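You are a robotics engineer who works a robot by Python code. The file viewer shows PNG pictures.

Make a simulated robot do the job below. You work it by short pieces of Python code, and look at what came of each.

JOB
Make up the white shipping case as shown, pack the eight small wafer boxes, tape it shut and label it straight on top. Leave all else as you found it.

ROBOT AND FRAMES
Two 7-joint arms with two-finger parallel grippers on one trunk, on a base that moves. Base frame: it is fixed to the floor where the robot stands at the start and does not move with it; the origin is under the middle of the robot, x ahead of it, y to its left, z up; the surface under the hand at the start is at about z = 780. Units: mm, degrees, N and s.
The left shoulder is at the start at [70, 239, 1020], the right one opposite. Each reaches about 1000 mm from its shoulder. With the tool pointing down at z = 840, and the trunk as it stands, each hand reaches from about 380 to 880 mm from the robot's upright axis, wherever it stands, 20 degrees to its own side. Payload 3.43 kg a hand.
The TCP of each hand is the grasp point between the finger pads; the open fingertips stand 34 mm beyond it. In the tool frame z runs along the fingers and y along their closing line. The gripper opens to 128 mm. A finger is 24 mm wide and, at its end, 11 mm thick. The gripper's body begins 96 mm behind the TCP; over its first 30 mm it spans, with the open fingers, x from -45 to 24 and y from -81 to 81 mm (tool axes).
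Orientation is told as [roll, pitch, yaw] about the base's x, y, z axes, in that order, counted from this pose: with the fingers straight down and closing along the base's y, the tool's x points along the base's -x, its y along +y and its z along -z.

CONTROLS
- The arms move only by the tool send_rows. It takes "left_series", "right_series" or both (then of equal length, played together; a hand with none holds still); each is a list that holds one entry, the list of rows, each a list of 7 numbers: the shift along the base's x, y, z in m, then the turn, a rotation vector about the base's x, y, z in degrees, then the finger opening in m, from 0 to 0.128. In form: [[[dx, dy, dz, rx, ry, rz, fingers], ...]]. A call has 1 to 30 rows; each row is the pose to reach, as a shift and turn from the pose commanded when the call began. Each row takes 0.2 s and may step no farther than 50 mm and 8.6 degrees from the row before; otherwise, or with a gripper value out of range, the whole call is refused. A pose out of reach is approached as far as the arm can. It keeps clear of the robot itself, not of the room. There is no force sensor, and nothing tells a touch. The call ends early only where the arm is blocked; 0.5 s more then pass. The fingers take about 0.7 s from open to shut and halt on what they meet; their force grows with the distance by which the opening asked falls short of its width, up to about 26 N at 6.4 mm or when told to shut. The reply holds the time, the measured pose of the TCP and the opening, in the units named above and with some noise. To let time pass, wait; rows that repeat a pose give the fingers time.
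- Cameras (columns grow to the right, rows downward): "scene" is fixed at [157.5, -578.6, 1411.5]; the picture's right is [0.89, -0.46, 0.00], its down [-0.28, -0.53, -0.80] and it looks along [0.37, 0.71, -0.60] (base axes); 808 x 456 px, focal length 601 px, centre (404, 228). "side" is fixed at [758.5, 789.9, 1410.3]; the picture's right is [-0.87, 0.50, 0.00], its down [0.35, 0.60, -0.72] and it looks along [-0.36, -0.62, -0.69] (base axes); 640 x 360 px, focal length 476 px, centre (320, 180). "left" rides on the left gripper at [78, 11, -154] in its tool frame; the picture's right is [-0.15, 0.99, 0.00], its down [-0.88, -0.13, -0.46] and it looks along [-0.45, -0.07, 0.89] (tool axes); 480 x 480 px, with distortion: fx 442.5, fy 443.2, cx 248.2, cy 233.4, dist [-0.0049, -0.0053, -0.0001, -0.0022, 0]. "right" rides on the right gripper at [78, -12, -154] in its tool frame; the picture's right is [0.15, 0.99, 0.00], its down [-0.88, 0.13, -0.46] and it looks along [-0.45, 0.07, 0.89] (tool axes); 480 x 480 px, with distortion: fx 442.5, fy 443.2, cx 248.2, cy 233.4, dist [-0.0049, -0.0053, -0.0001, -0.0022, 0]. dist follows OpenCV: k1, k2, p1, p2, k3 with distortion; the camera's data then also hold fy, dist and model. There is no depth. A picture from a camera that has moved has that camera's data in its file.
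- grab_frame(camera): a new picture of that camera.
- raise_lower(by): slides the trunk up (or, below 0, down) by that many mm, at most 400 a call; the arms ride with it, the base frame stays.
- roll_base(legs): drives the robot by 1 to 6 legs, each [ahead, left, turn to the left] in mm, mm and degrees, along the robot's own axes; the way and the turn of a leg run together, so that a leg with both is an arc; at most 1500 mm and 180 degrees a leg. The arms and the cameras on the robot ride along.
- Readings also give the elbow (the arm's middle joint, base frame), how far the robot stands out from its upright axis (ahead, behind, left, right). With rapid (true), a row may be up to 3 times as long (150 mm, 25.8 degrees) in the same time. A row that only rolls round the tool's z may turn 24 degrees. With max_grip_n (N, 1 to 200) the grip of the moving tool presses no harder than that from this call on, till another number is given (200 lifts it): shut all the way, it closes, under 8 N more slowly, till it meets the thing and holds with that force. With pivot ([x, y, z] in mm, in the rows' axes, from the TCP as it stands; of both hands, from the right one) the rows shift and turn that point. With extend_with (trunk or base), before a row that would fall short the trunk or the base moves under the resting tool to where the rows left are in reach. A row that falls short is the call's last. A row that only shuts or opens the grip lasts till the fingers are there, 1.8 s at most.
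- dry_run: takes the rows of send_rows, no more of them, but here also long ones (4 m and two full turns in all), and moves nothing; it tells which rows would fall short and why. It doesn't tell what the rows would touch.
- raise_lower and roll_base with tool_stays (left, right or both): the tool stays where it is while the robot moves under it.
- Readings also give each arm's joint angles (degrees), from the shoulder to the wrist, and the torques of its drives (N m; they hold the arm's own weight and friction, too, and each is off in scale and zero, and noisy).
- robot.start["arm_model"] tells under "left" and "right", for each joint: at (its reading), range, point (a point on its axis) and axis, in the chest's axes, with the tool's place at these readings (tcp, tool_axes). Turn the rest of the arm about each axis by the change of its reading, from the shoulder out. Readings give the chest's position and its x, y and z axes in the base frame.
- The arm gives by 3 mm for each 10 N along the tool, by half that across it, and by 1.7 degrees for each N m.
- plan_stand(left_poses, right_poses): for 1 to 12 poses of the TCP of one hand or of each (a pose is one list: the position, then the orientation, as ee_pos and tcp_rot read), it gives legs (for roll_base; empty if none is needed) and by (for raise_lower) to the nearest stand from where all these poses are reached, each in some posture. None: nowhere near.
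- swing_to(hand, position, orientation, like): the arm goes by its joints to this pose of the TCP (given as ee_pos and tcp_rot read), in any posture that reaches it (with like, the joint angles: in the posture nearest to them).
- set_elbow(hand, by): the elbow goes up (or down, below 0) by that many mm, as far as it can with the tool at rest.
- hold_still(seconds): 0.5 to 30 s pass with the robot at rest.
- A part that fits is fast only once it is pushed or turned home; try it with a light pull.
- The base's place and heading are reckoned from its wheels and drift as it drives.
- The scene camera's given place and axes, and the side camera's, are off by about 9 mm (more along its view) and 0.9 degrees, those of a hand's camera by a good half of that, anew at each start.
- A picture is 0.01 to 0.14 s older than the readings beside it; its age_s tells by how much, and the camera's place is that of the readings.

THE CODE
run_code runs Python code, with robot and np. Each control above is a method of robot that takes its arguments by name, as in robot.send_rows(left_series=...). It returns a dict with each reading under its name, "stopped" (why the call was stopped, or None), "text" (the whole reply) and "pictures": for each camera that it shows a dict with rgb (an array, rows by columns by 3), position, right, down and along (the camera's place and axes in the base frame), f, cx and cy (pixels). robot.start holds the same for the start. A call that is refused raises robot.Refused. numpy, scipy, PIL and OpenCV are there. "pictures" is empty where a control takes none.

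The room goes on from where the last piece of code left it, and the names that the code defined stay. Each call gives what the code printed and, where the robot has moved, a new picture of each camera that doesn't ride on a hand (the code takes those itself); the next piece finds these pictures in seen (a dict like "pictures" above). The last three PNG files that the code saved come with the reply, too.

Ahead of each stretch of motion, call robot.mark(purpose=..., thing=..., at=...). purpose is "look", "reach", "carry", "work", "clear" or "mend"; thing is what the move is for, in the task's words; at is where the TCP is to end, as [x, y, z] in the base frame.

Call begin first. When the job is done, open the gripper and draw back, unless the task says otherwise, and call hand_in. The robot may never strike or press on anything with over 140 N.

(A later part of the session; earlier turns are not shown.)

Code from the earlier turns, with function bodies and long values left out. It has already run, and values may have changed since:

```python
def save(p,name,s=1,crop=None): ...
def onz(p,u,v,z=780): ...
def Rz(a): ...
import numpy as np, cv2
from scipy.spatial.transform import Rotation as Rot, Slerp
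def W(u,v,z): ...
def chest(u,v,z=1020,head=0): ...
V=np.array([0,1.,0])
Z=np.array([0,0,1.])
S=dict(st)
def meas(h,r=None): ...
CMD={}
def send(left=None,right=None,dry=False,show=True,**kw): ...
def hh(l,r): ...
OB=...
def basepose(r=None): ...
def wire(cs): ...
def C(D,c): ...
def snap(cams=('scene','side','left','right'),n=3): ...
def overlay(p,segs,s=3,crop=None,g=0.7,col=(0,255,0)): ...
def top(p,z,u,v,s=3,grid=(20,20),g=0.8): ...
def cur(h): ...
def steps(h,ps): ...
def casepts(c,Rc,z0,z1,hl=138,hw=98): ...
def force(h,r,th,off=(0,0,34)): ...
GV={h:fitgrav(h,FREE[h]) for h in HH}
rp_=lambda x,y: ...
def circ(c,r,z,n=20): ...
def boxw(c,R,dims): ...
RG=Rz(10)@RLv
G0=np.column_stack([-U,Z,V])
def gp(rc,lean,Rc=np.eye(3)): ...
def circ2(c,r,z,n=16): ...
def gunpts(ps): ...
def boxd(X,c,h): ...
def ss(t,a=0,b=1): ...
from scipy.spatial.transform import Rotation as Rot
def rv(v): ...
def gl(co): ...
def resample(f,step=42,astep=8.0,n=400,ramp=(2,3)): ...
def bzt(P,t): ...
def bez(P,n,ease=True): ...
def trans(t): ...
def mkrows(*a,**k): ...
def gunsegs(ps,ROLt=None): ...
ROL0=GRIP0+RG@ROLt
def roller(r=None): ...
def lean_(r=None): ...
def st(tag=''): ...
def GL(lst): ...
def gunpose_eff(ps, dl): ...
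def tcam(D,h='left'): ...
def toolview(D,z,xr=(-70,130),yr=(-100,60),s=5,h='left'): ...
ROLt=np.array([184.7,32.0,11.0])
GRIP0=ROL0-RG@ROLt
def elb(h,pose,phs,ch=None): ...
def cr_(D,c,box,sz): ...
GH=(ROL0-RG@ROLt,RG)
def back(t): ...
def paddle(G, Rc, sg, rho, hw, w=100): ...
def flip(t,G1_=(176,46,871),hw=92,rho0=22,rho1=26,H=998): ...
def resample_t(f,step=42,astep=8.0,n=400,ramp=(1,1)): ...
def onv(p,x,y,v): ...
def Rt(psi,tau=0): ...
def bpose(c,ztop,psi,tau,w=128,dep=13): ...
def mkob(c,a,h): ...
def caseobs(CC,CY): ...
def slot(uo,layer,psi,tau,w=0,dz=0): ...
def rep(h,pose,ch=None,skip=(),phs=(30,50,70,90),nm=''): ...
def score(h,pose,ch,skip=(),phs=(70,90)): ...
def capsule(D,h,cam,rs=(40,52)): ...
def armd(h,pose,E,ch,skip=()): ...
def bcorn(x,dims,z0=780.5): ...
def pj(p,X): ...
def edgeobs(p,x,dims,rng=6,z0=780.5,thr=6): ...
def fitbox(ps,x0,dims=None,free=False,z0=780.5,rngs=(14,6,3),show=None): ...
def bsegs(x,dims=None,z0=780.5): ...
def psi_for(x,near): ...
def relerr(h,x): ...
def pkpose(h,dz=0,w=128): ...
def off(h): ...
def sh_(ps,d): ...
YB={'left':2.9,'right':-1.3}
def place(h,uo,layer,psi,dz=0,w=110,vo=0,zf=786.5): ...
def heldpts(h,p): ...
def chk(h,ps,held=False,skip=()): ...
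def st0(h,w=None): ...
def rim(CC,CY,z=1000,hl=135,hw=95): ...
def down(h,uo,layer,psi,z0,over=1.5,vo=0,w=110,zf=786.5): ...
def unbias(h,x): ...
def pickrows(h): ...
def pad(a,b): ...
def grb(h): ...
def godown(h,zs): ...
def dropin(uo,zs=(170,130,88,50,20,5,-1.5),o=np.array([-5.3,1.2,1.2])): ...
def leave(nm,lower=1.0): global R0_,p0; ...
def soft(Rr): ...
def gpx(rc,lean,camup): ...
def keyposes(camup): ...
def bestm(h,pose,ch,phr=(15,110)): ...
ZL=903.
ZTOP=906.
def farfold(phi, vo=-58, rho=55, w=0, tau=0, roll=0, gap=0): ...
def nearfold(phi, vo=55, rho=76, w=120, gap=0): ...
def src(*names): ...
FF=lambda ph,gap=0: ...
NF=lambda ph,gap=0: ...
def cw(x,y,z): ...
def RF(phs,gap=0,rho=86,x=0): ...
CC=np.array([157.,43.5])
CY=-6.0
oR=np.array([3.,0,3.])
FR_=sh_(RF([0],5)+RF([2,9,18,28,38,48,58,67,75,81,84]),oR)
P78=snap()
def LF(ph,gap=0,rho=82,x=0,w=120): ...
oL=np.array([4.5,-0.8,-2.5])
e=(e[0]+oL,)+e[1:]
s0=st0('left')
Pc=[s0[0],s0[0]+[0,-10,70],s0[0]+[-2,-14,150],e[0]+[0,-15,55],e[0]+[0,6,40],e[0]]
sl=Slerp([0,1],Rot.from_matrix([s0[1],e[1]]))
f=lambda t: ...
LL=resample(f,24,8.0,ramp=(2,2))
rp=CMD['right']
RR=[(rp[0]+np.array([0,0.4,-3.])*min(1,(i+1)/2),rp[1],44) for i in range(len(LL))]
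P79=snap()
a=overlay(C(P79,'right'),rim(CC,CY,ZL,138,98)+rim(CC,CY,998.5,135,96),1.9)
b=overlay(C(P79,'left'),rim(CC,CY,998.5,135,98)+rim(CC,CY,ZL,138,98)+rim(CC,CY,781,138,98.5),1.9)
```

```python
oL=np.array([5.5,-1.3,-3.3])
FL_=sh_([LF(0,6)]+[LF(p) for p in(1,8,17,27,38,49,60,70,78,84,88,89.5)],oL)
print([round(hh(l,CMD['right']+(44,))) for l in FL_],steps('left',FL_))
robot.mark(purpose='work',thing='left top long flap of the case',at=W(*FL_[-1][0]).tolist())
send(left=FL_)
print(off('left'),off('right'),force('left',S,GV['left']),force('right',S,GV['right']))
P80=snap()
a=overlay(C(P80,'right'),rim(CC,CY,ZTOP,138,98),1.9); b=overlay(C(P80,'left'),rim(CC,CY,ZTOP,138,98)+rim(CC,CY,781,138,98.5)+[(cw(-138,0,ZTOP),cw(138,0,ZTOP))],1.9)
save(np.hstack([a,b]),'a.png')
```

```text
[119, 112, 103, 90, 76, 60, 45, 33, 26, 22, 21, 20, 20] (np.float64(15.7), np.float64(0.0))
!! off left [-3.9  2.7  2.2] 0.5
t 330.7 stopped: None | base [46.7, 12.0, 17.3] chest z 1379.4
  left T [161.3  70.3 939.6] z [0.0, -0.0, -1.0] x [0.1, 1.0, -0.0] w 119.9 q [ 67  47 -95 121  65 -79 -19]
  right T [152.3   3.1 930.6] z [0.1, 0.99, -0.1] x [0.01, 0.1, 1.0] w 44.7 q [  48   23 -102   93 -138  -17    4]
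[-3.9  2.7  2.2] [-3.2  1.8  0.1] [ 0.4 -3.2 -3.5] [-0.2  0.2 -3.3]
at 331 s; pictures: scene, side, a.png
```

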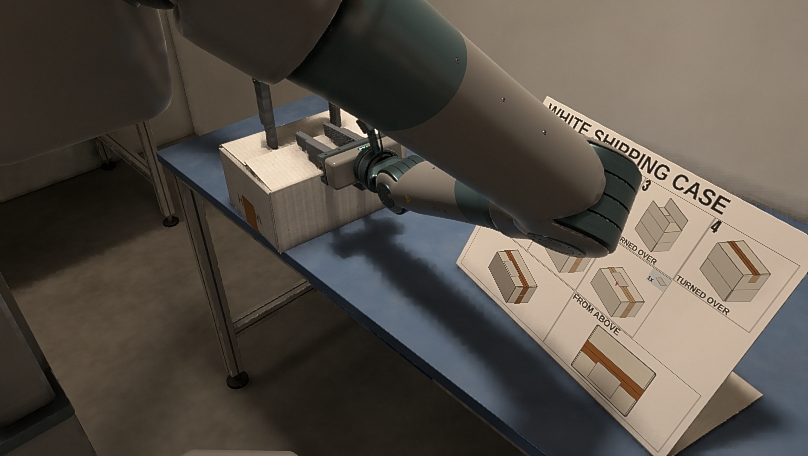

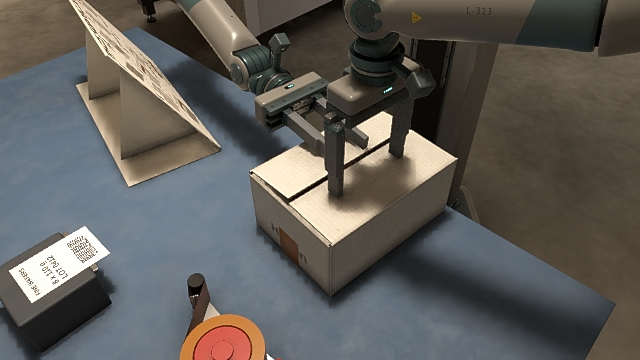

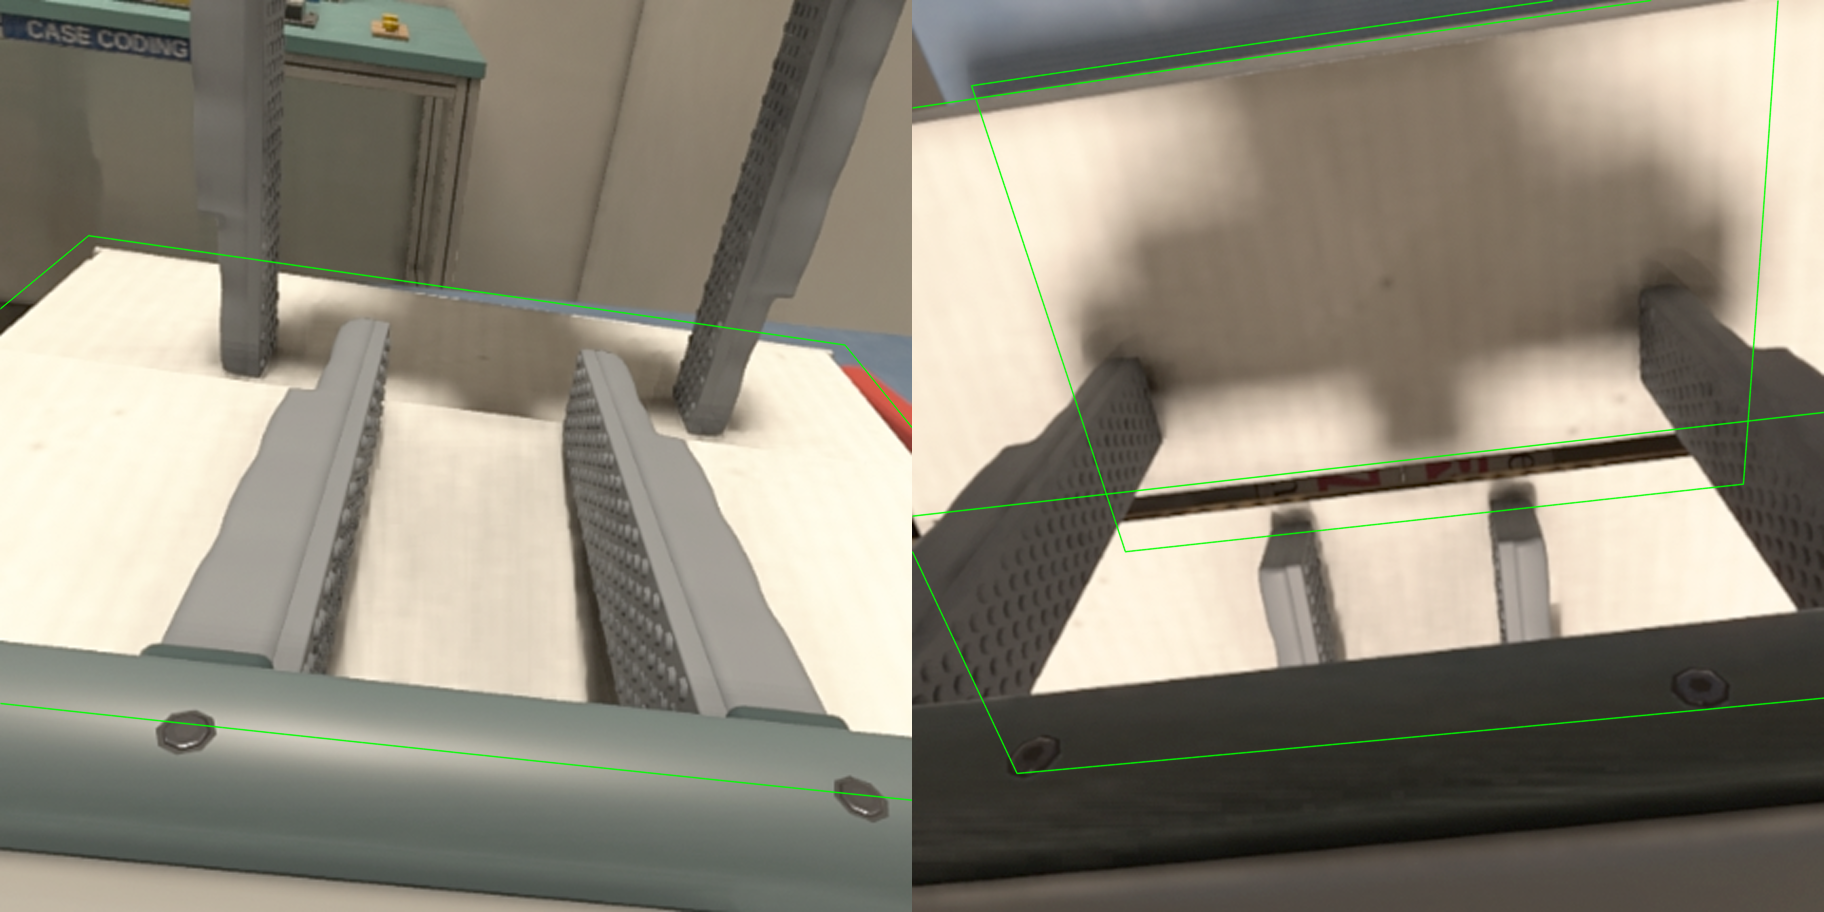

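```python
p0,R0_=CMD['right']; dv=Rz(CY)@V
RR=[(p0+dv*a+Z*b,R0_,44) for a,b in((4,0),(11,0),(17,-1),(20,-4),(20.5,-9),(20.5,-13),(20.5,-15))]
robot.mark(purpose='work',thing='top long flaps, held shut at the seam',at=W(*RR[-1][0]).tolist())
send(right=RR)
print(off('left'),off('right'),force('left',S,GV['left']),force('right',S,GV['right']))
P81=snap()
a=overlay(C(P81,'right'),rim(CC,CY,ZTOP,138,98),1.9); b=overlay(C(P81,'left'),rim(CC,CY,ZTOP,138,98)+rim(CC,CY,781,138,98.5)+[(cw(-138,0,ZTOP),cw(138,0,ZTOP))],1.9)
save(np.hstack([a,b]),'a.png')
```

```text
!! off right [-3.   0.8  3.8] 0.8
t 332.4 stopped: None | base [46.7, 11.9, 17.3] chest z 1381.1
  left T [159.   68.7 938. ] z [0.0, -0.01, -1.0] x [0.1, 1.0, -0.01] w 119.9 q [ 67  47 -95 121  64 -79 -19]
  right T [154.7  22.5 919.3] z [0.1, 0.99, -0.09] x [0.01, 0.09, 1.0] w 44.2 q [  48   20 -102   89 -137  -18    4]
[-6.1  1.1  0.6] [-3.   0.8  3.8] [ 0.2 -0.1  1.3] [  0.    2.  -11.5]
at 332 s; pictures: scene, side, a.png
```

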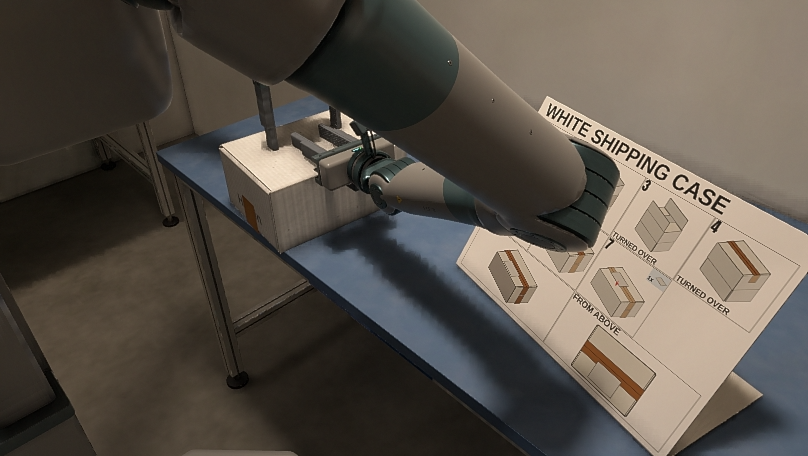

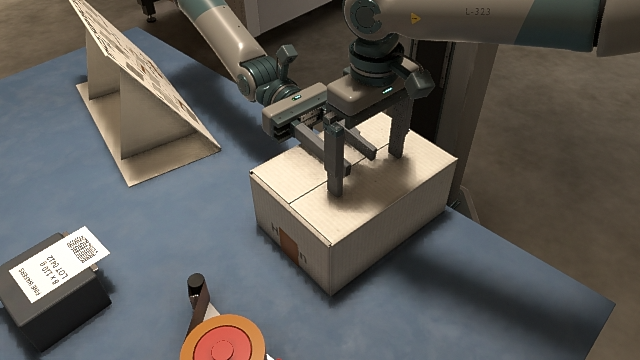

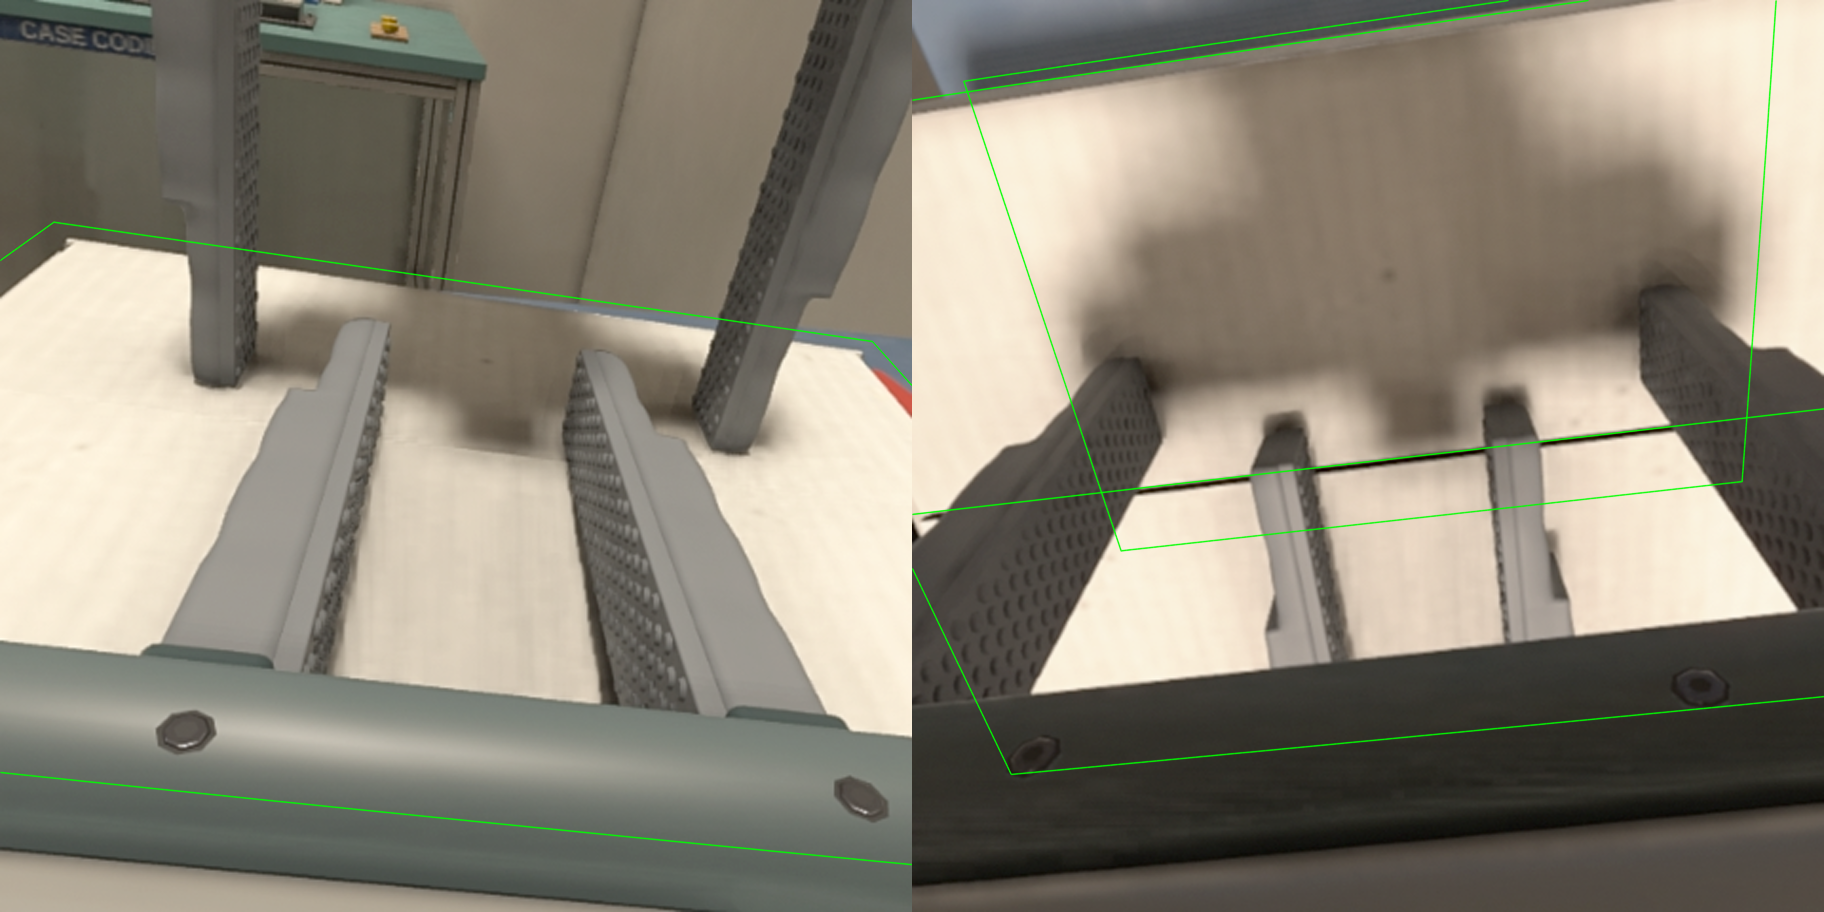

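```python
FL=np.diag([-1.,-1,1])
def gc(x,z,lean,y=0,cc=None,cy=None):
    cc=CC if cc is None else cc; cy=CY if cy is None else cy
    p,R=gp(np.array([cc[0],cc[1],z])+Rz(cy)@np.array([x,y,0.]),lean,Rz(cy)); return (p,R@FL,0)
KT=dict(t0=(-170,848,-22),t1=(-150,906,-10),t2=(-135,918,7),t3=(0,918,18),t35=(100,918,26),t4=(148,908,40),t5=(150,846,41),t6=(152,856,20),t7=(190,870,20))
bp=basepose()[0]
for nm,cc,cy in(('A',CC,CY),('B',(170,47),0.),('B2',(172,44),-2.)):
    for zc in(1380,1300,1220,1150):
        ch=chest(bp[0],bp[1],zc,0.2)
        print(nm,zc,' '.join('%s%s'%(k,bestm('left',gc(*v,cc=cc,cy=cy),ch)) for k,v in KT.items()))
print(gc(*KT['t0'])[0],gc(*KT['t5'])[0], S['stands out'])
print(ROLt,GH)
```

```text
A 1380 t0(27, 70, 72) t1(22, 50, 103) t2(28, 50, 121) t3(32, 50, 125) t35(27, 50, 124) t4(-99, -180, 0) t5(-99, -180, 0) t6(20, 60, 102) t7(-99, -180, 0)
A 1300 t0(16, 50, 93) t1(13, 30, 126) t2(20, 30, 143) t3(32, 45, 137) t35(28, 45, 135) t4(18, 55, 130) t5(-99, -180, 0) t6(25, 50, 117) t7(21, 55, 112)
A 1220 t0(7, 25, 121) t1(7, 15, 148) t2(15, 30, 154) t3(26, 50, 143) t35(27, 45, 144) t4(23, 50, 143) t5(19, 55, 133) t6(27, 45, 129) t7(25, 50, 124)
A 1150 t0(1, 90, 75) t1(4, 15, 157) t2(12, 35, 159) t3(22, 50, 149) t35(23, 50, 148) t4(21, 50, 150) t5(23, 50, 144) t6(28, 45, 136) t7(26, 45, 133)
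B 1380 t0(24, 55, 80) t1(20, 35, 111) t2(26, 40, 127) t3(35, 45, 128) t35(29, 50, 124) t4(-99, -180, 0) t5(-99, -180, 0) t6(23, 55, 104) t7(-99, -180, 0)
B 1300 t0(13, 35, 101) t1(11, 20, 132) t2(18, 20, 148) t3(33, 45, 138) t35(32, 45, 136) t4(22, 55, 131) t5(-99, -180, 0) t6(28, 50, 118) t7(24, 50, 114)
B 1220 t0(4, 15, 127) t1(4, 15, 148) t2(12, 25, 158) t3(27, 50, 144) t35(27, 45, 144) t4(25, 45, 144) t5(22, 55, 133) t6(31, 45, 129) t7(27, 45, 126)
B 1150 t0(-99, -180, 0) t1(0, 15, 159) t2(9, 35, 161) t3(22, 55, 147) t35(22, 50, 149) t4(21, 50, 150) t5(25, 45, 145) t6(31, 40, 139) t7(28, 45, 133)
B2 1380 t0(25, 60, 77) t1(21, 40, 108) t2(27, 40, 126) t3(33, 45, 128) t35(29, 50, 123) t4(-99, -180, 0) t5(-99, -180, 0) t6(21, 55, 103) t7(-99, -180, 0)
B2 1300 t0(14, 40, 99) t1(12, 20, 131) t2(19, 25, 146) t3(33, 45, 137) t35(31, 45, 135) t4(19, 55, 129) t5(-99, -180, 0) t6(27, 50, 117) t7(22, 55, 112)
B2 1220 t0(5, 20, 123) t1(5, 15, 148) t2(14, 25, 157) t3(27, 50, 143) t35(27, 45, 144) t4(25, 50, 142) t5(19, 55, 132) t6(29, 45, 128) t7(25, 45, 125)
B2 1150 t0(-99, -180, 0) t1(2, 15, 158) t2(11, 35, 160) t3(21, 50, 150) t35(23, 50, 148) t4(22, 50, 149) t5(24, 50, 143) t6(29, 40, 138) t7(28, 45, 133)
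[ -80.2   79.5 1022. ] [430.1  25.9 987.1] [544.0, 299.0, 605.0, 431.0]
[184.7  32.   11. ] (array([441.2, 175.5, 821.2]), array([[ 0.2, -1. ,  0. ],
       [-1. , -0.2,  0. ],
       [ 0. ,  0. , -1. ]]))
at 332 s; pictures: none, as the robot has not moved
```

```python
c0=np.array([CC[0],CC[1],0.]); dC=np.array([19.,2.5,0]); dA=6.3
def mv_(ps,s,dz=0): 
    D=Rz(dA*s); return (c0+dC*s+D@(ps[0]-c0)+Z*dz,D@ps[1],ps[2])
l0=st0('left'); r0=st0('right')
sq=[0,0,0.08,0.28,0.55,0.8,0.95,1.0]
LL=[mv_(l0,s,dz) for s,dz in zip(sq,[-4,-7,-7,-7,-7,-7,-7,-7])]; RR=[mv_(r0,s) for s in sq]
robot.mark(purpose='mend',thing='the case, slid over the table edge',at=W(*LL[-1][0]).tolist())
send(left=LL,right=RR)
print(off('left'),off('right'),force('left',S,GV['left']),force('right',S,GV['right']))
P82=snap()
CC=np.array([174.,46.]); CY=0.
a=overlay(C(P82,'right'),rim(CC,CY,ZTOP,138,98),1.9); b=overlay(C(P82,'left'),rim(CC,CY,ZTOP,138,98)+rim(CC,CY,781,138,98.5)+[(cw(-138,0,ZTOP),cw(138,0,ZTOP))],1.9)
save(np.hstack([a,b]),'a.png')
```

```text
!! off left [-7.7 -0.9  7. ] 0.8
!! off right [-7.5  3.1  4.2] 1.6
t 334.4 stopped: None | base [46.7, 12.0, 17.3] chest z 1379.4
  left T [173.7  70.  937.4] z [-0.0, -0.0, -1.0] x [0.01, 1.0, -0.0] w 119.5 q [ 66  47 -94 118  65 -79 -16]
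  right T [171.6  27.4 919.7] z [-0.02, 1.0, -0.08] x [-0.0, 0.08, 1.0] w 45.3 q [  57   15 -114   80 -140  -30   15]
[-7.7 -0.9  7. ] [-7.5  3.1  4.2] [  6.6   2.4 -14.9] [  5.3  -1.3 -10.9]
at 334 s; pictures: scene, side, a.png
```

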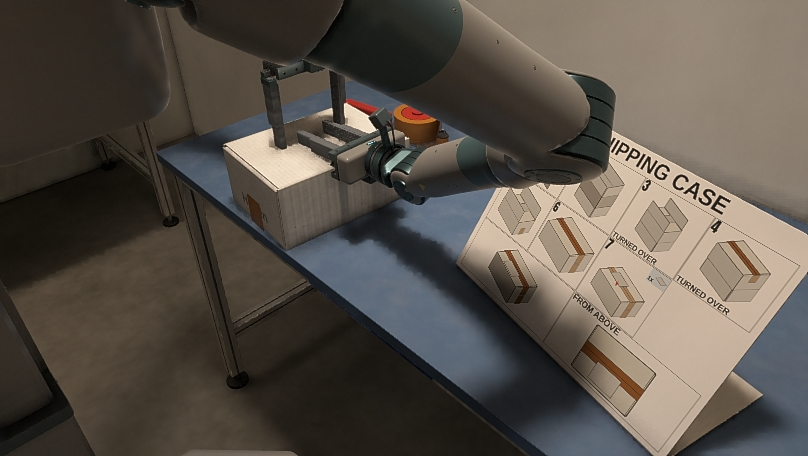

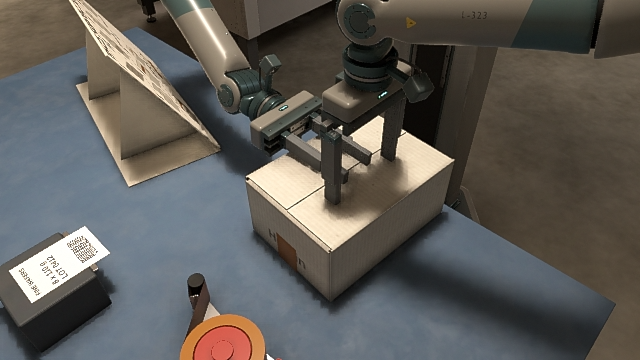

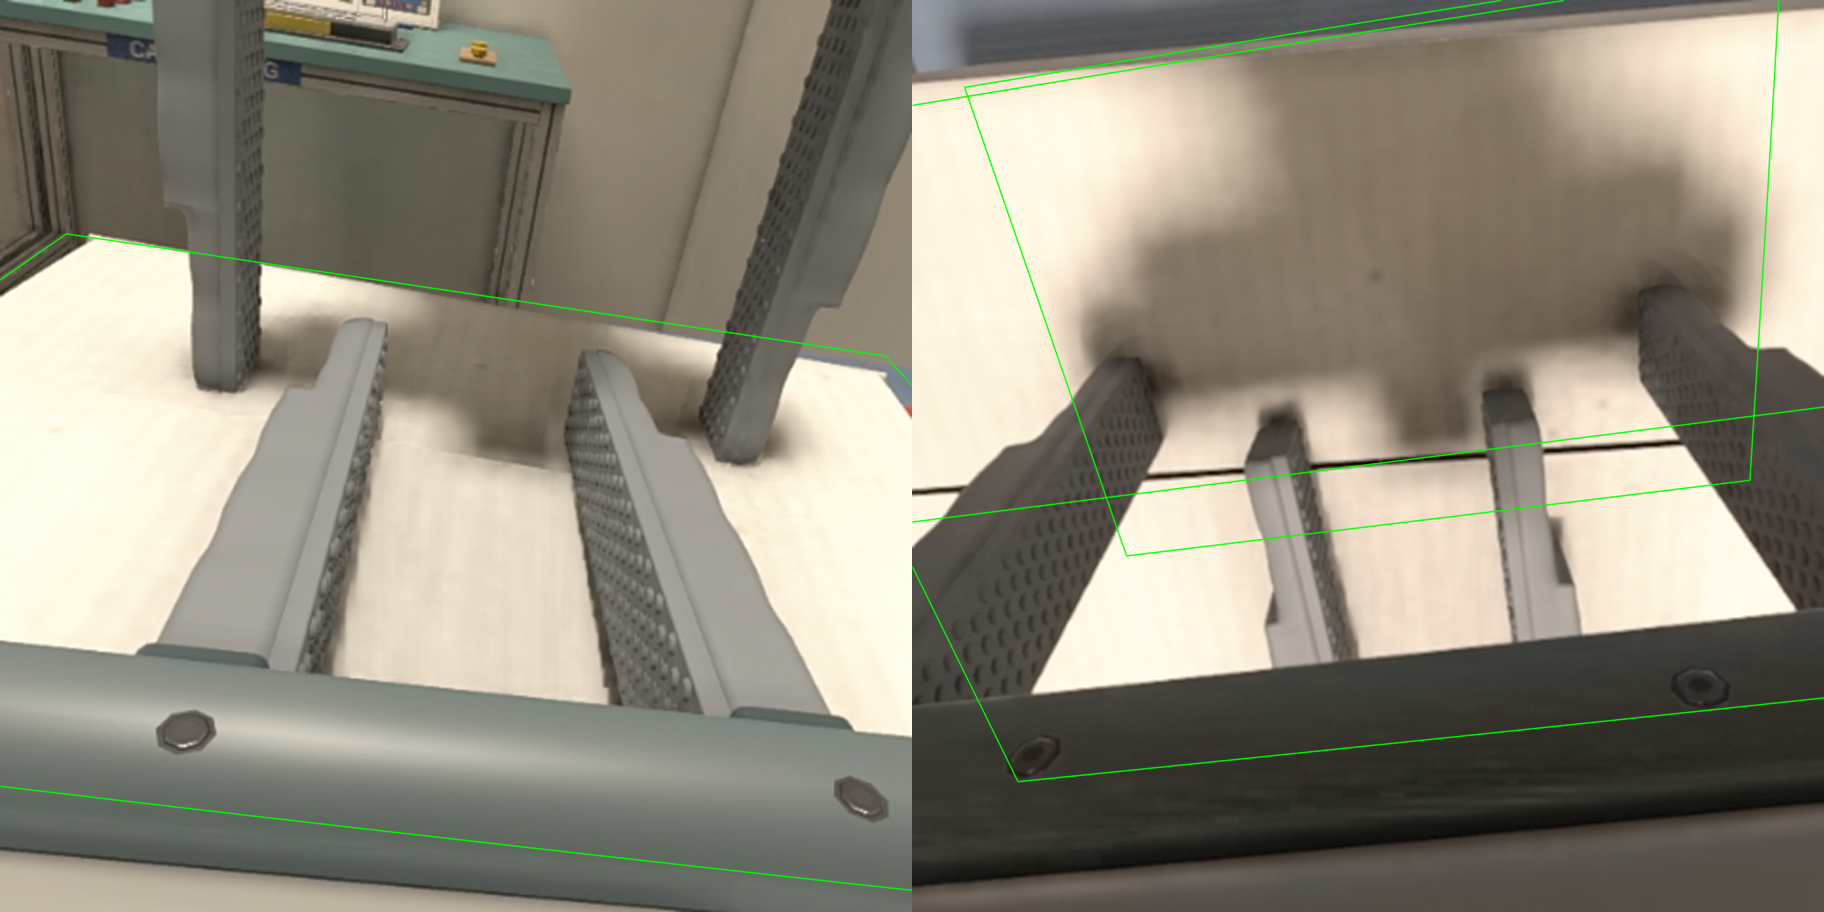

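```python
pl=C(P82,'left')
sA=onz(pl,0,491/1.9,904.5); sB=onz(pl,(1678-912)/1.9,442/1.9,904.5); print(sA,sB,np.degrees(np.arctan2(*(sB-sA)[1::-1])))
RGU=GH[1]@FL
s0=st0('left'); pre=GH[0]+[4,0,92]
Pc=[s0[0],s0[0]+[-3,4,45],s0[0]+[60,70,95],pre+[-40,5,90],pre]
sl=Slerp([0,1],Rot.from_matrix([s0[1],RGU]))
f=lambda t:(bzt(Pc,t),sl(float(np.clip((t-0.15)/0.6,0,1))).as_matrix(),120-60*float(np.clip((t-0.3)/0.5,0,1)))
LL=resample(f,40,8.0,ramp=(3,3))
for k in('cN','cF','cL','cR'): OB.pop(k,None)
CC=np.array([171.,46.]); CY=-3.2
OB['case']=(cw(0,0,842.5),Rz(CY),np.array([138,98.5,62.]))
r0=st0('right'); rr=(r0[0]+[-4,1,0],Rz(-1.2)@r0[1],44)
RR=[rr]*len(LL)
chk('left',LL); print([round(hh(l,r)) for l,r in zip(LL,RR)])
robot.mark(purpose='reach',thing='tape gun',at=W(*GH[0]).tolist())
send(left=LL,right=RR)
print(off('left'),off('right'),force('left',S,GV['left']),force('right',S,GV['right']))
P83=snap()
b=overlay(C(P83,'left'),gunsegs(GH)+[(np.array([445,154,826.]),np.array([425,279,826.]))]+rim(CC,CY,ZTOP,138,98)+rim(CC,CY,781,138,98.5),1.9)
t_=top(C(P83,'left'),826,(360,560),(60,260),4.56,grid=(20,20))
save(np.hstack([b,t_[:912]]),'a.png')
```

```text
[ 44.4  54.4 904.5] [242.5  40.5 904.5] -4.002091395254597
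left cas1 cas18 cas35 cas49 cas56 cas55 cas49 cas44 cas62 gun63 gun48 gun39 (np.float64(38.3), np.float64(2.0))
[0, 7, 25, 47, 63, 87, 120, 155, 185, 194, 195, 194]
!! off left [-4.6  2.6  0.6] 0.5
!! off right [-3.4  2.6  3.2] 1.3
t 338.1 stopped: None | base [46.7, 12.0, 17.3] chest z 1377.7
  left T [440.6 178.2 913.8] z [0.0, -0.0, -1.0] x [-0.18, 0.98, -0.0] w 60.2 q [ 70  30 -87  53  81 -74 -56]
  right T [171.6  27.9 918.7] z [0.0, 1.0, -0.09] x [-0.0, 0.09, 1.0] w 44.4 q [  55   16 -111   82 -141  -27   14]
[-4.6  2.6  0.6] [-3.4  2.6  3.2] [ 0.3 -0.3  3.2] [  2.2   1.7 -11.9]
Traceback (most recent call last):
  File "code184", line 21, in <module>
    save(np.hstack([b,t_[:912]]),'a.png')
         ~~~~~~~~~^^^^^^^^^^^^^^
ValueError: all the input array dimensions except for the concatenation axis must match exactly, but along dimension 0, the array at index 0 has size 912 and the array at index 1 has size 911
at 338 s; pictures: scene, side
```

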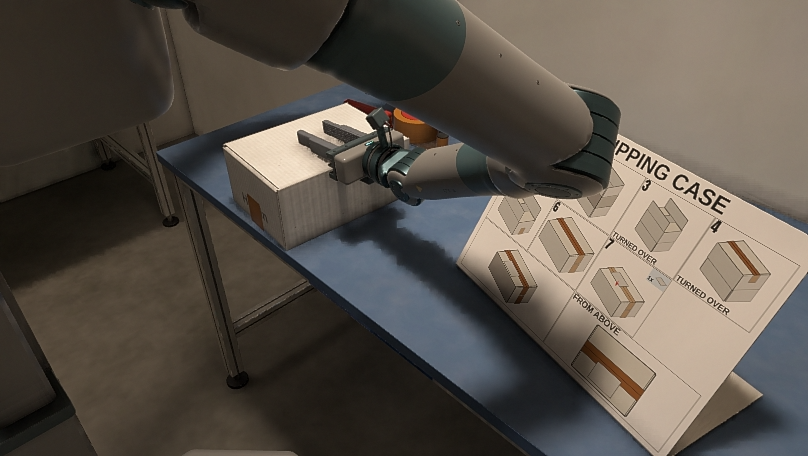

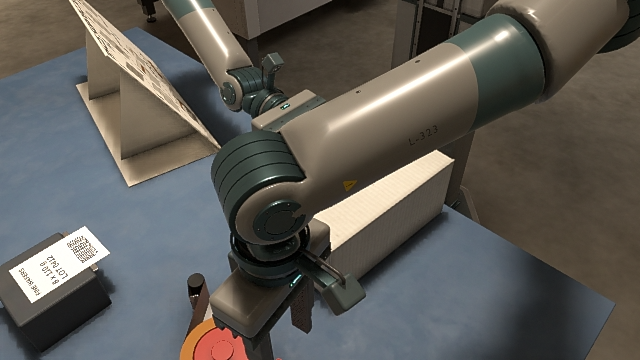

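```python
def hs(*ims):
    H_=min(i.shape[0] for i in ims); return np.hstack([i[:H_] for i in ims])
save(hs(b,t_),'a.png')
```

```text
at 338 s; pictures: a.png
```

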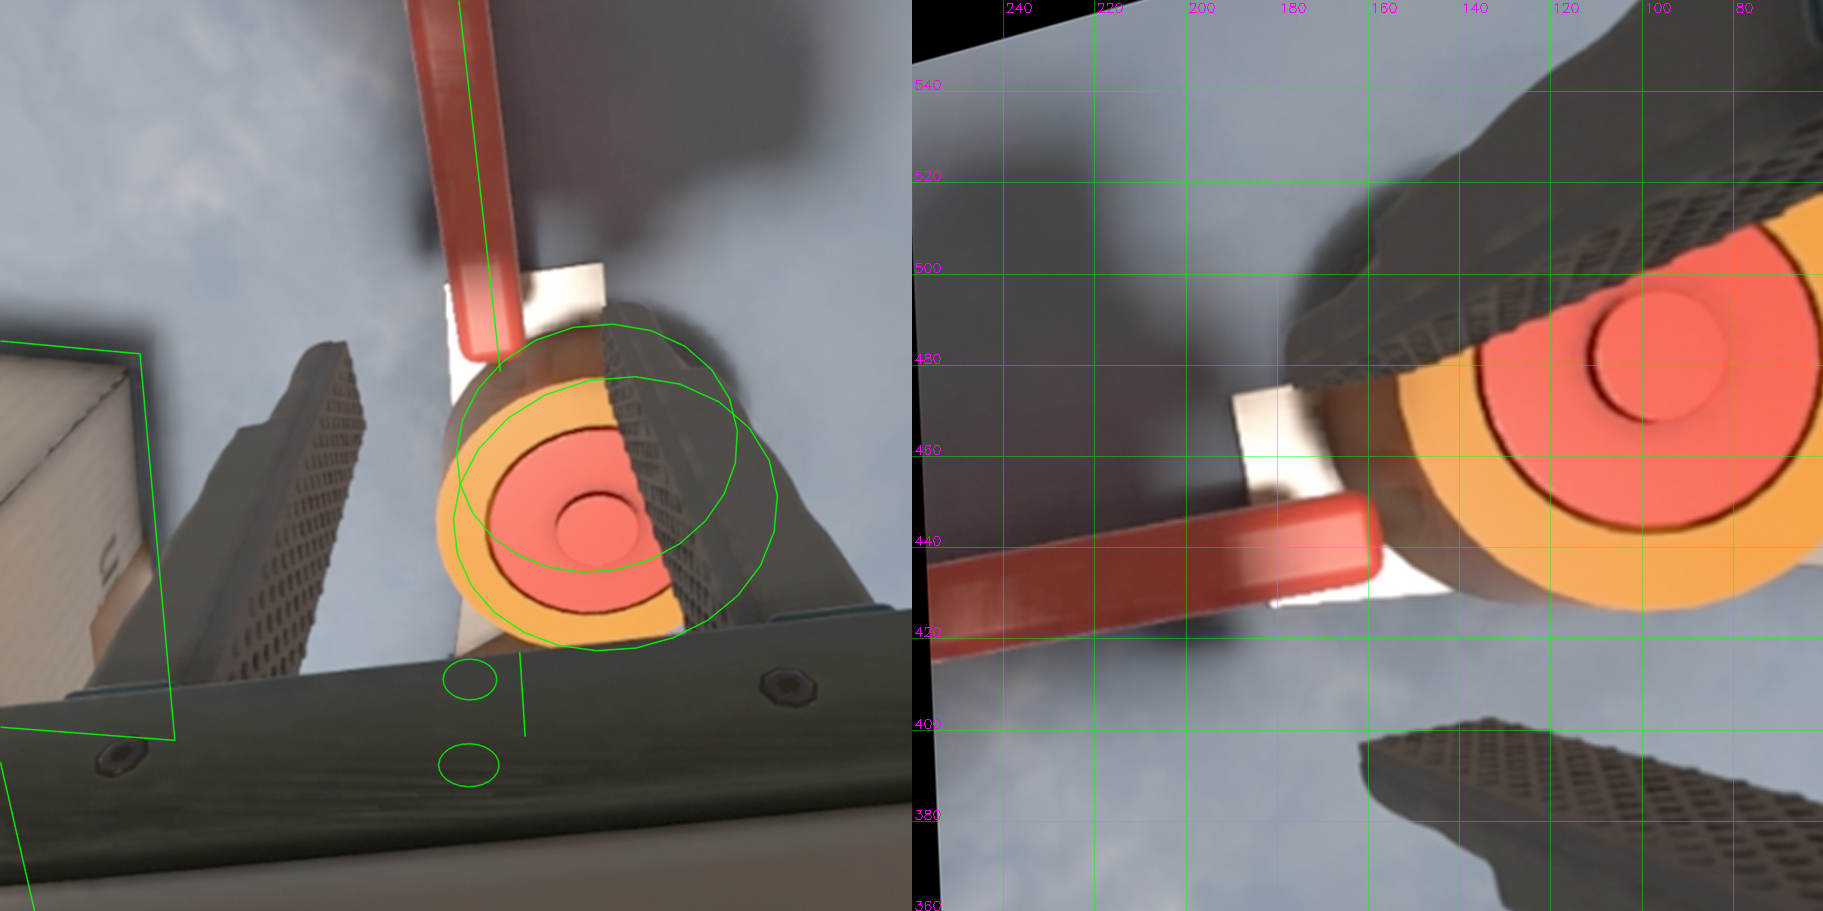

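```python
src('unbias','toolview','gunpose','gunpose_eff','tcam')
print(GRIP0,ROL0,G0,RG)
pl=C(P83,'left'); pm,Rm=meas('left')
fs=[]
for sg in(-1,1):
    X=[pm+Rm@np.array(x) for x in((12,sg*30.1,34),(-12,sg*30.1,34),(-12,sg*30.1,-20),(12,sg*30.1,-20))]
    fs+=[(X[i],X[(i+1)%4]) for i in range(4)]
b=overlay(pl,fs,4,crop=(120,100,420,340))
save(b,'a.png')
save(hs(top(pl,833,(410,550),(40,180),6,grid=(10,10)),top(pl,825,(390,470),(140,260),7,grid=(10,10))),'b.png')
```

```text
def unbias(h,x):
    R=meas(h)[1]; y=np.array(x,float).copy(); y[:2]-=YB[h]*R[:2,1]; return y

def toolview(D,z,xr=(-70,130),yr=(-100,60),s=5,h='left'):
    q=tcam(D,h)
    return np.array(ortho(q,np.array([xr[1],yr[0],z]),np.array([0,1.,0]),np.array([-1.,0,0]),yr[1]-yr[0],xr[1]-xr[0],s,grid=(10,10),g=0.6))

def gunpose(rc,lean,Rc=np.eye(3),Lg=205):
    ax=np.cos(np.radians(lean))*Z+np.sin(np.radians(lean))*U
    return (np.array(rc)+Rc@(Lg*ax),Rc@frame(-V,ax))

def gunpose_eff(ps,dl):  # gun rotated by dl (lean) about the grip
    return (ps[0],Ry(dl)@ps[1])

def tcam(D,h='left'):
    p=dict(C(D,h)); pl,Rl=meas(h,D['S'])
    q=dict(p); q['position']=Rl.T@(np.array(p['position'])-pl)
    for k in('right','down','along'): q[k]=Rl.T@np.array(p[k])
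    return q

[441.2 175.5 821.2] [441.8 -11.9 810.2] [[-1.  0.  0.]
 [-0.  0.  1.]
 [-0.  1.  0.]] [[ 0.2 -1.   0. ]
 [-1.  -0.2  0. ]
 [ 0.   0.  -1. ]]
at 338 s; pictures: a.png, b.png
```

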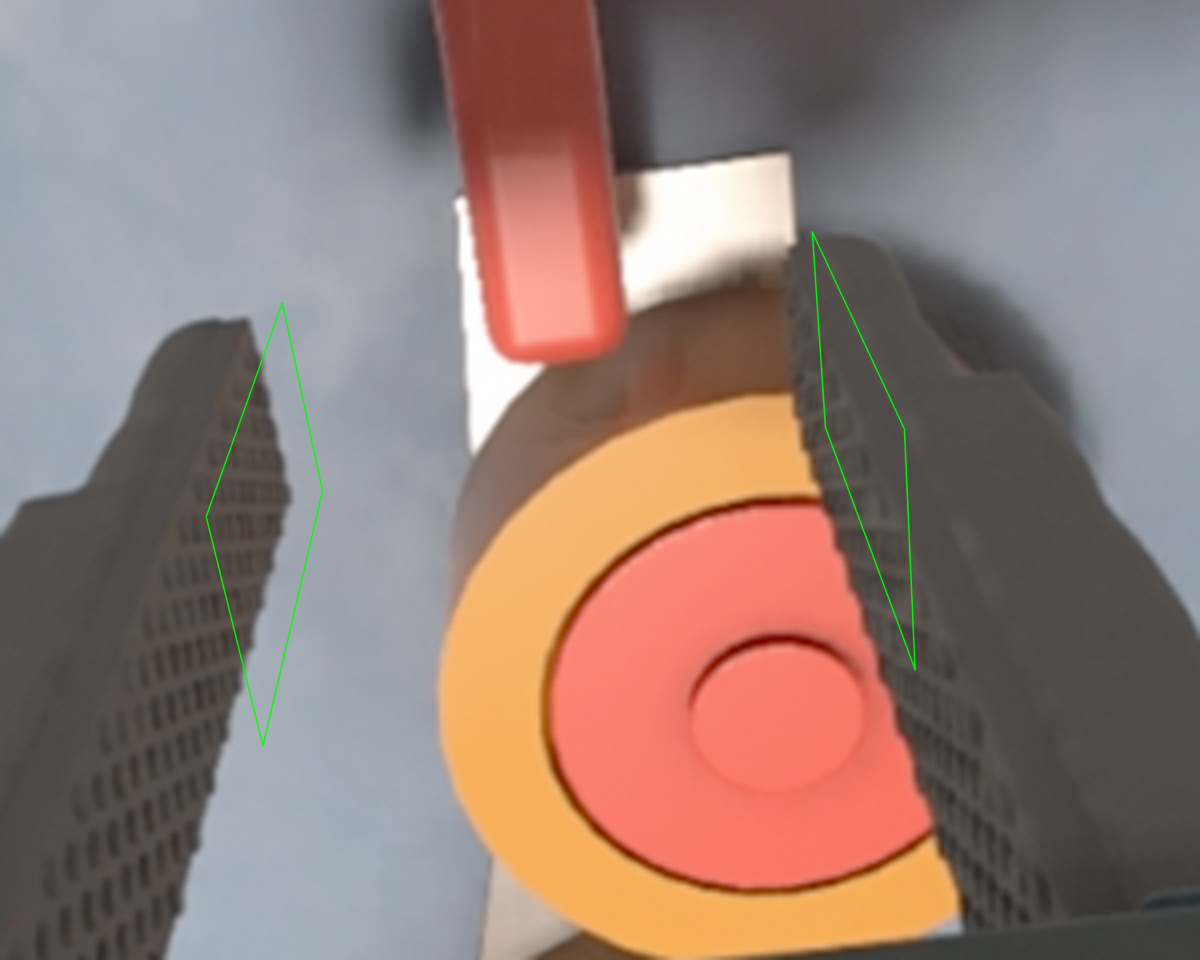

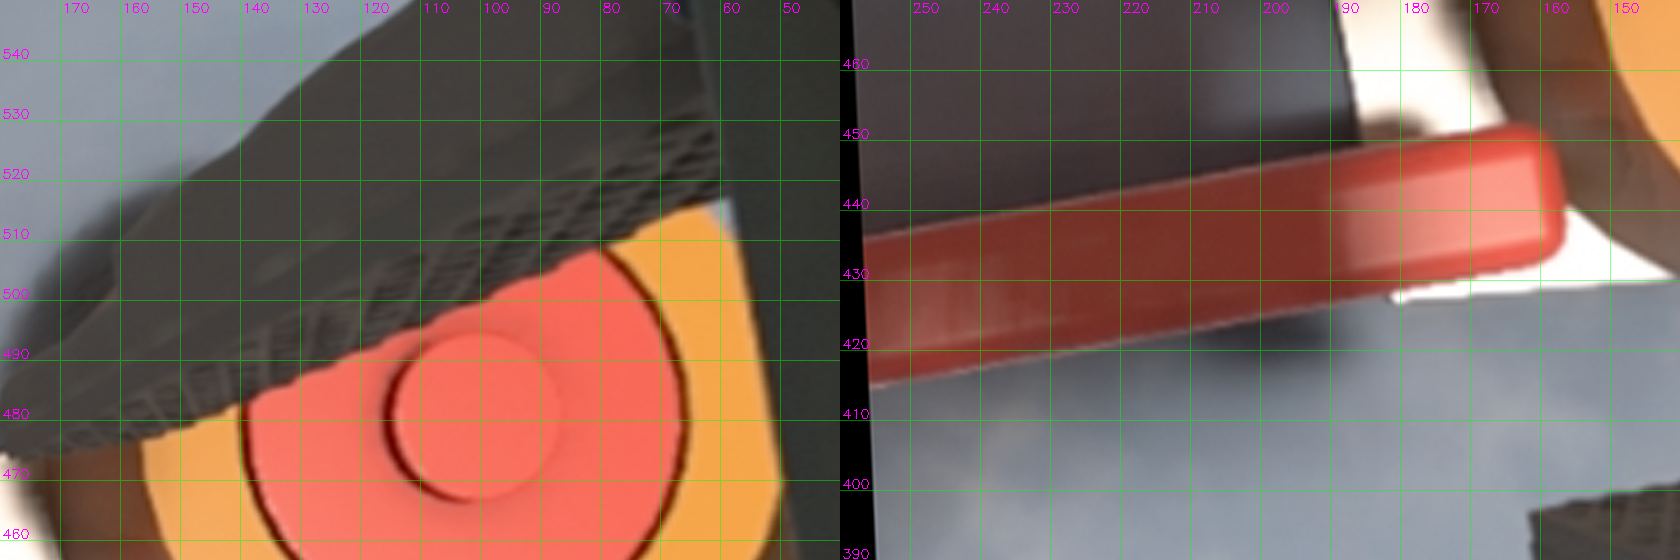

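```python
GH2=np.array([443.,178.,821.2]); oL=np.array([4.6,-2.4,-1.2])
p0=CMD['left'][0]; e=GH2+oL
LL=[(p0+(e-p0)*np.array([min(1,s*1.6),min(1,s*1.6),s]),RGU,w) for s,w in((0.12,56),(0.38,50),(0.66,46),(0.87,44),(0.97,44),(1,44))]
robot.mark(purpose='reach',thing='tape gun',at=W(*GH2).tolist())
send(left=LL)
print(off('left'),force('left',S,GV['left']),YB)
P84=snap(('left','side','right'))
pl=C(P84,'left')
save(hs(overlay(pl,[],1.9),top(pl,825,(400,490),(140,240),10,grid=(10,10))),'a.png')
```

```text
!! off left [-5.1  2.6  2. ] 0.6
t 340.3 stopped: None | base [46.7, 12.0, 17.3] chest z 1377.9
  left T [442.5 178.2 822. ] z [-0.01, -0.01, -1.0] x [-0.18, 0.98, -0.01] w 44.0 q [ 64  21 -87  33  82 -66 -67]
  right T [171.6  27.9 918.7] z [0.0, 1.0, -0.09] x [-0.0, 0.09, 1.0] w 44.4 q [  55   16 -111   82 -141  -27   14]
[-5.1  2.6  2. ] [0.4 0.1 2.6] {'left': 2.9, 'right': -1.3}
at 340 s; pictures: scene, side, a.png
```

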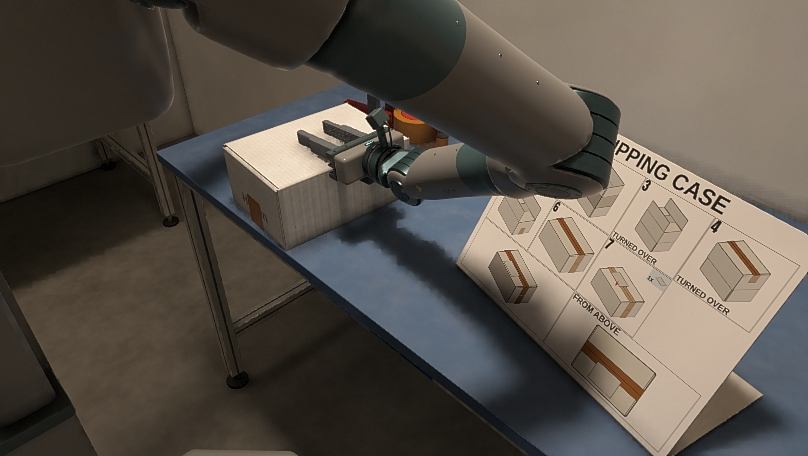

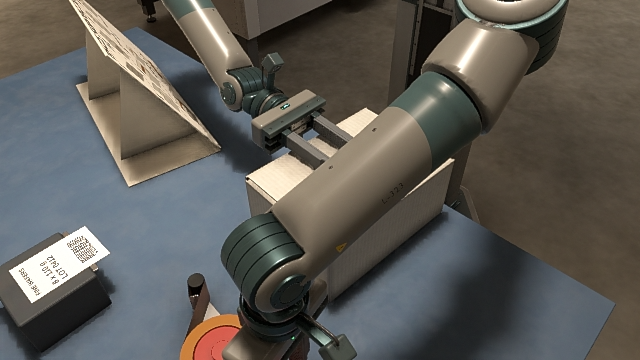

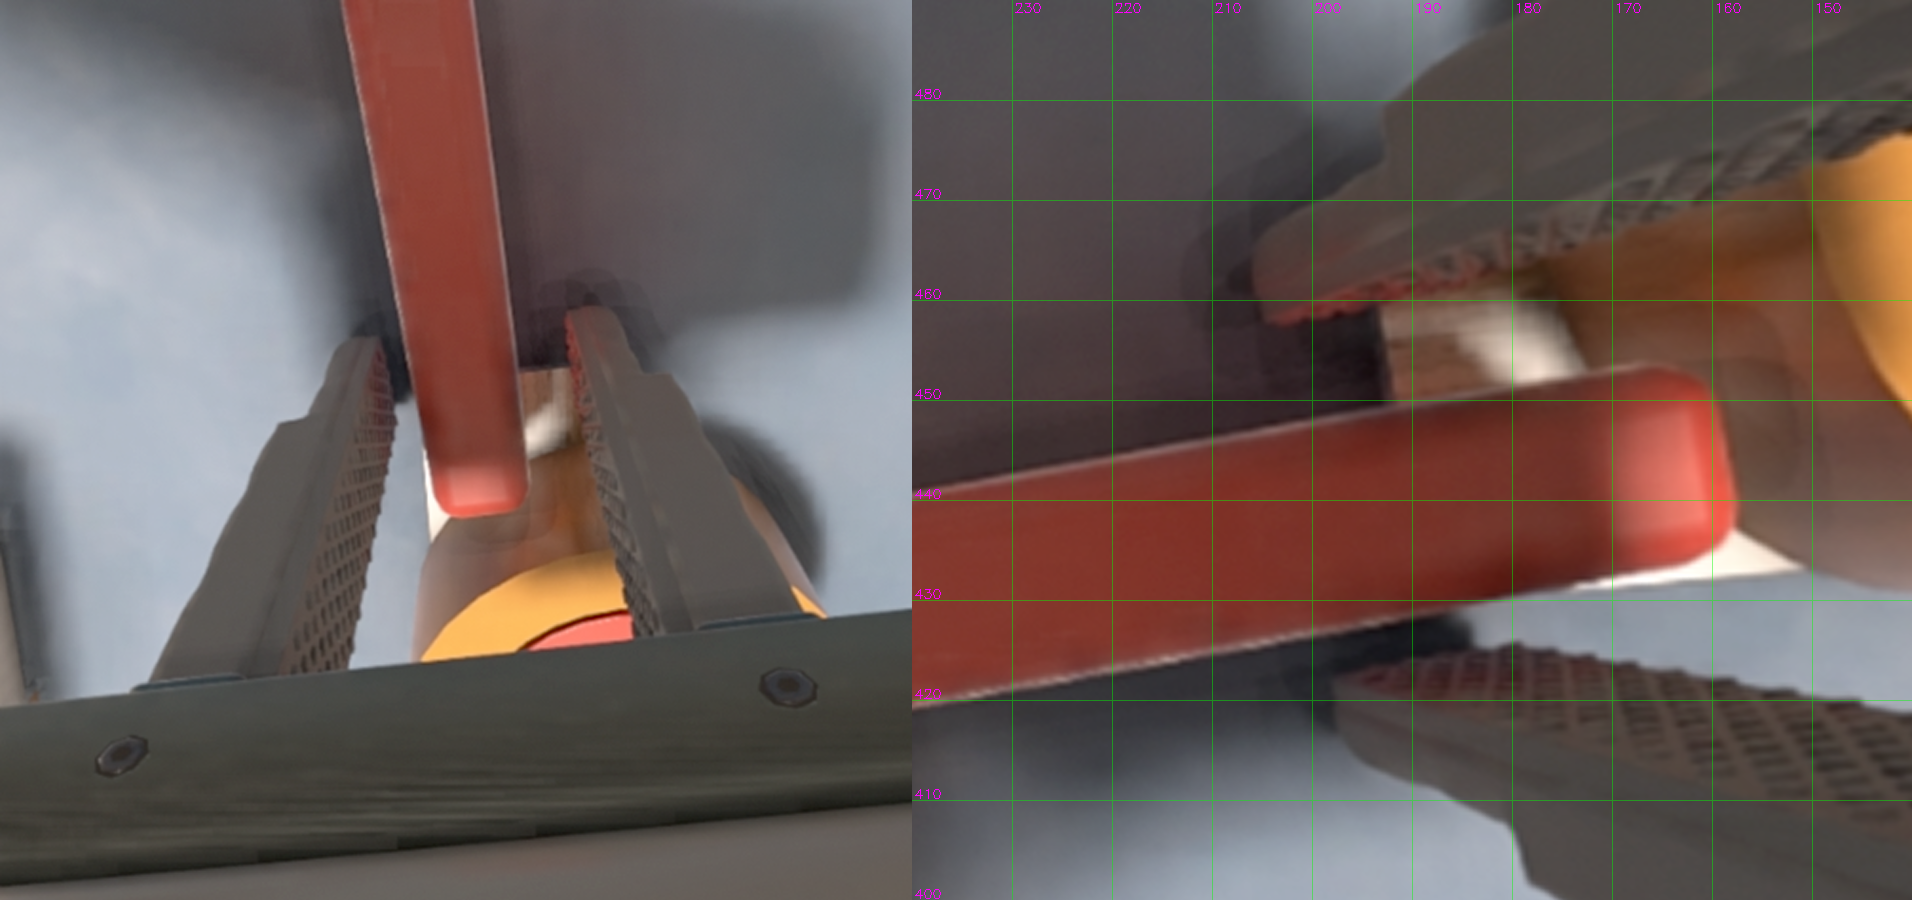

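```python
p0,R0_=CMD['left']
send(left=[(p0+[0,0,-0.8],R0_,0)],max_grip_n=200)
GH3=(CMD['left'][0].copy(),CMD['left'][1].copy()); GH3m=meas('left')
print(GH3m[0],S['left_gripper_width'],force('left',S,GV['left']))
P85=snap(('left','side','right','scene'))
pl=C(P85,'left')
# case pose from the fixed views and the right hand's camera
segs=wire(casepts(CC,Rz(CY),781,904.5))+[(cw(-138,0,904.5),cw(138,0,904.5))]
a=overlay(C(P85,'right'),segs,1.9); b=overlay(C(P85,'scene'),segs,4,crop=(200,70,440,270))
save(hs(a,b),'a.png')
save(hs(overlay(pl,[],1.9),overlay(C(P83,'left'),segs,1.9)),'b.png')
```

```text
!! off left [-5.5  2.2  2.8] 0.5
t 340.8 stopped: None | base [46.7, 12.0, 17.3] chest z 1378.0
  left T [442.1 177.8 822. ] z [-0.0, -0.0, -1.0] x [-0.18, 0.98, -0.0] w 22.2 q [ 64  21 -87  33  82 -66 -67]
  right T [171.5  28.  918.7] z [0.01, 1.0, -0.09] x [-0.0, 0.09, 1.0] w 44.4 q [  55   16 -111   82 -141  -27   14]
[442.1 177.8 822. ] 22.2 [ 0.4 -0.4  1. ]
at 341 s; pictures: scene, side, a.png, b.png
```

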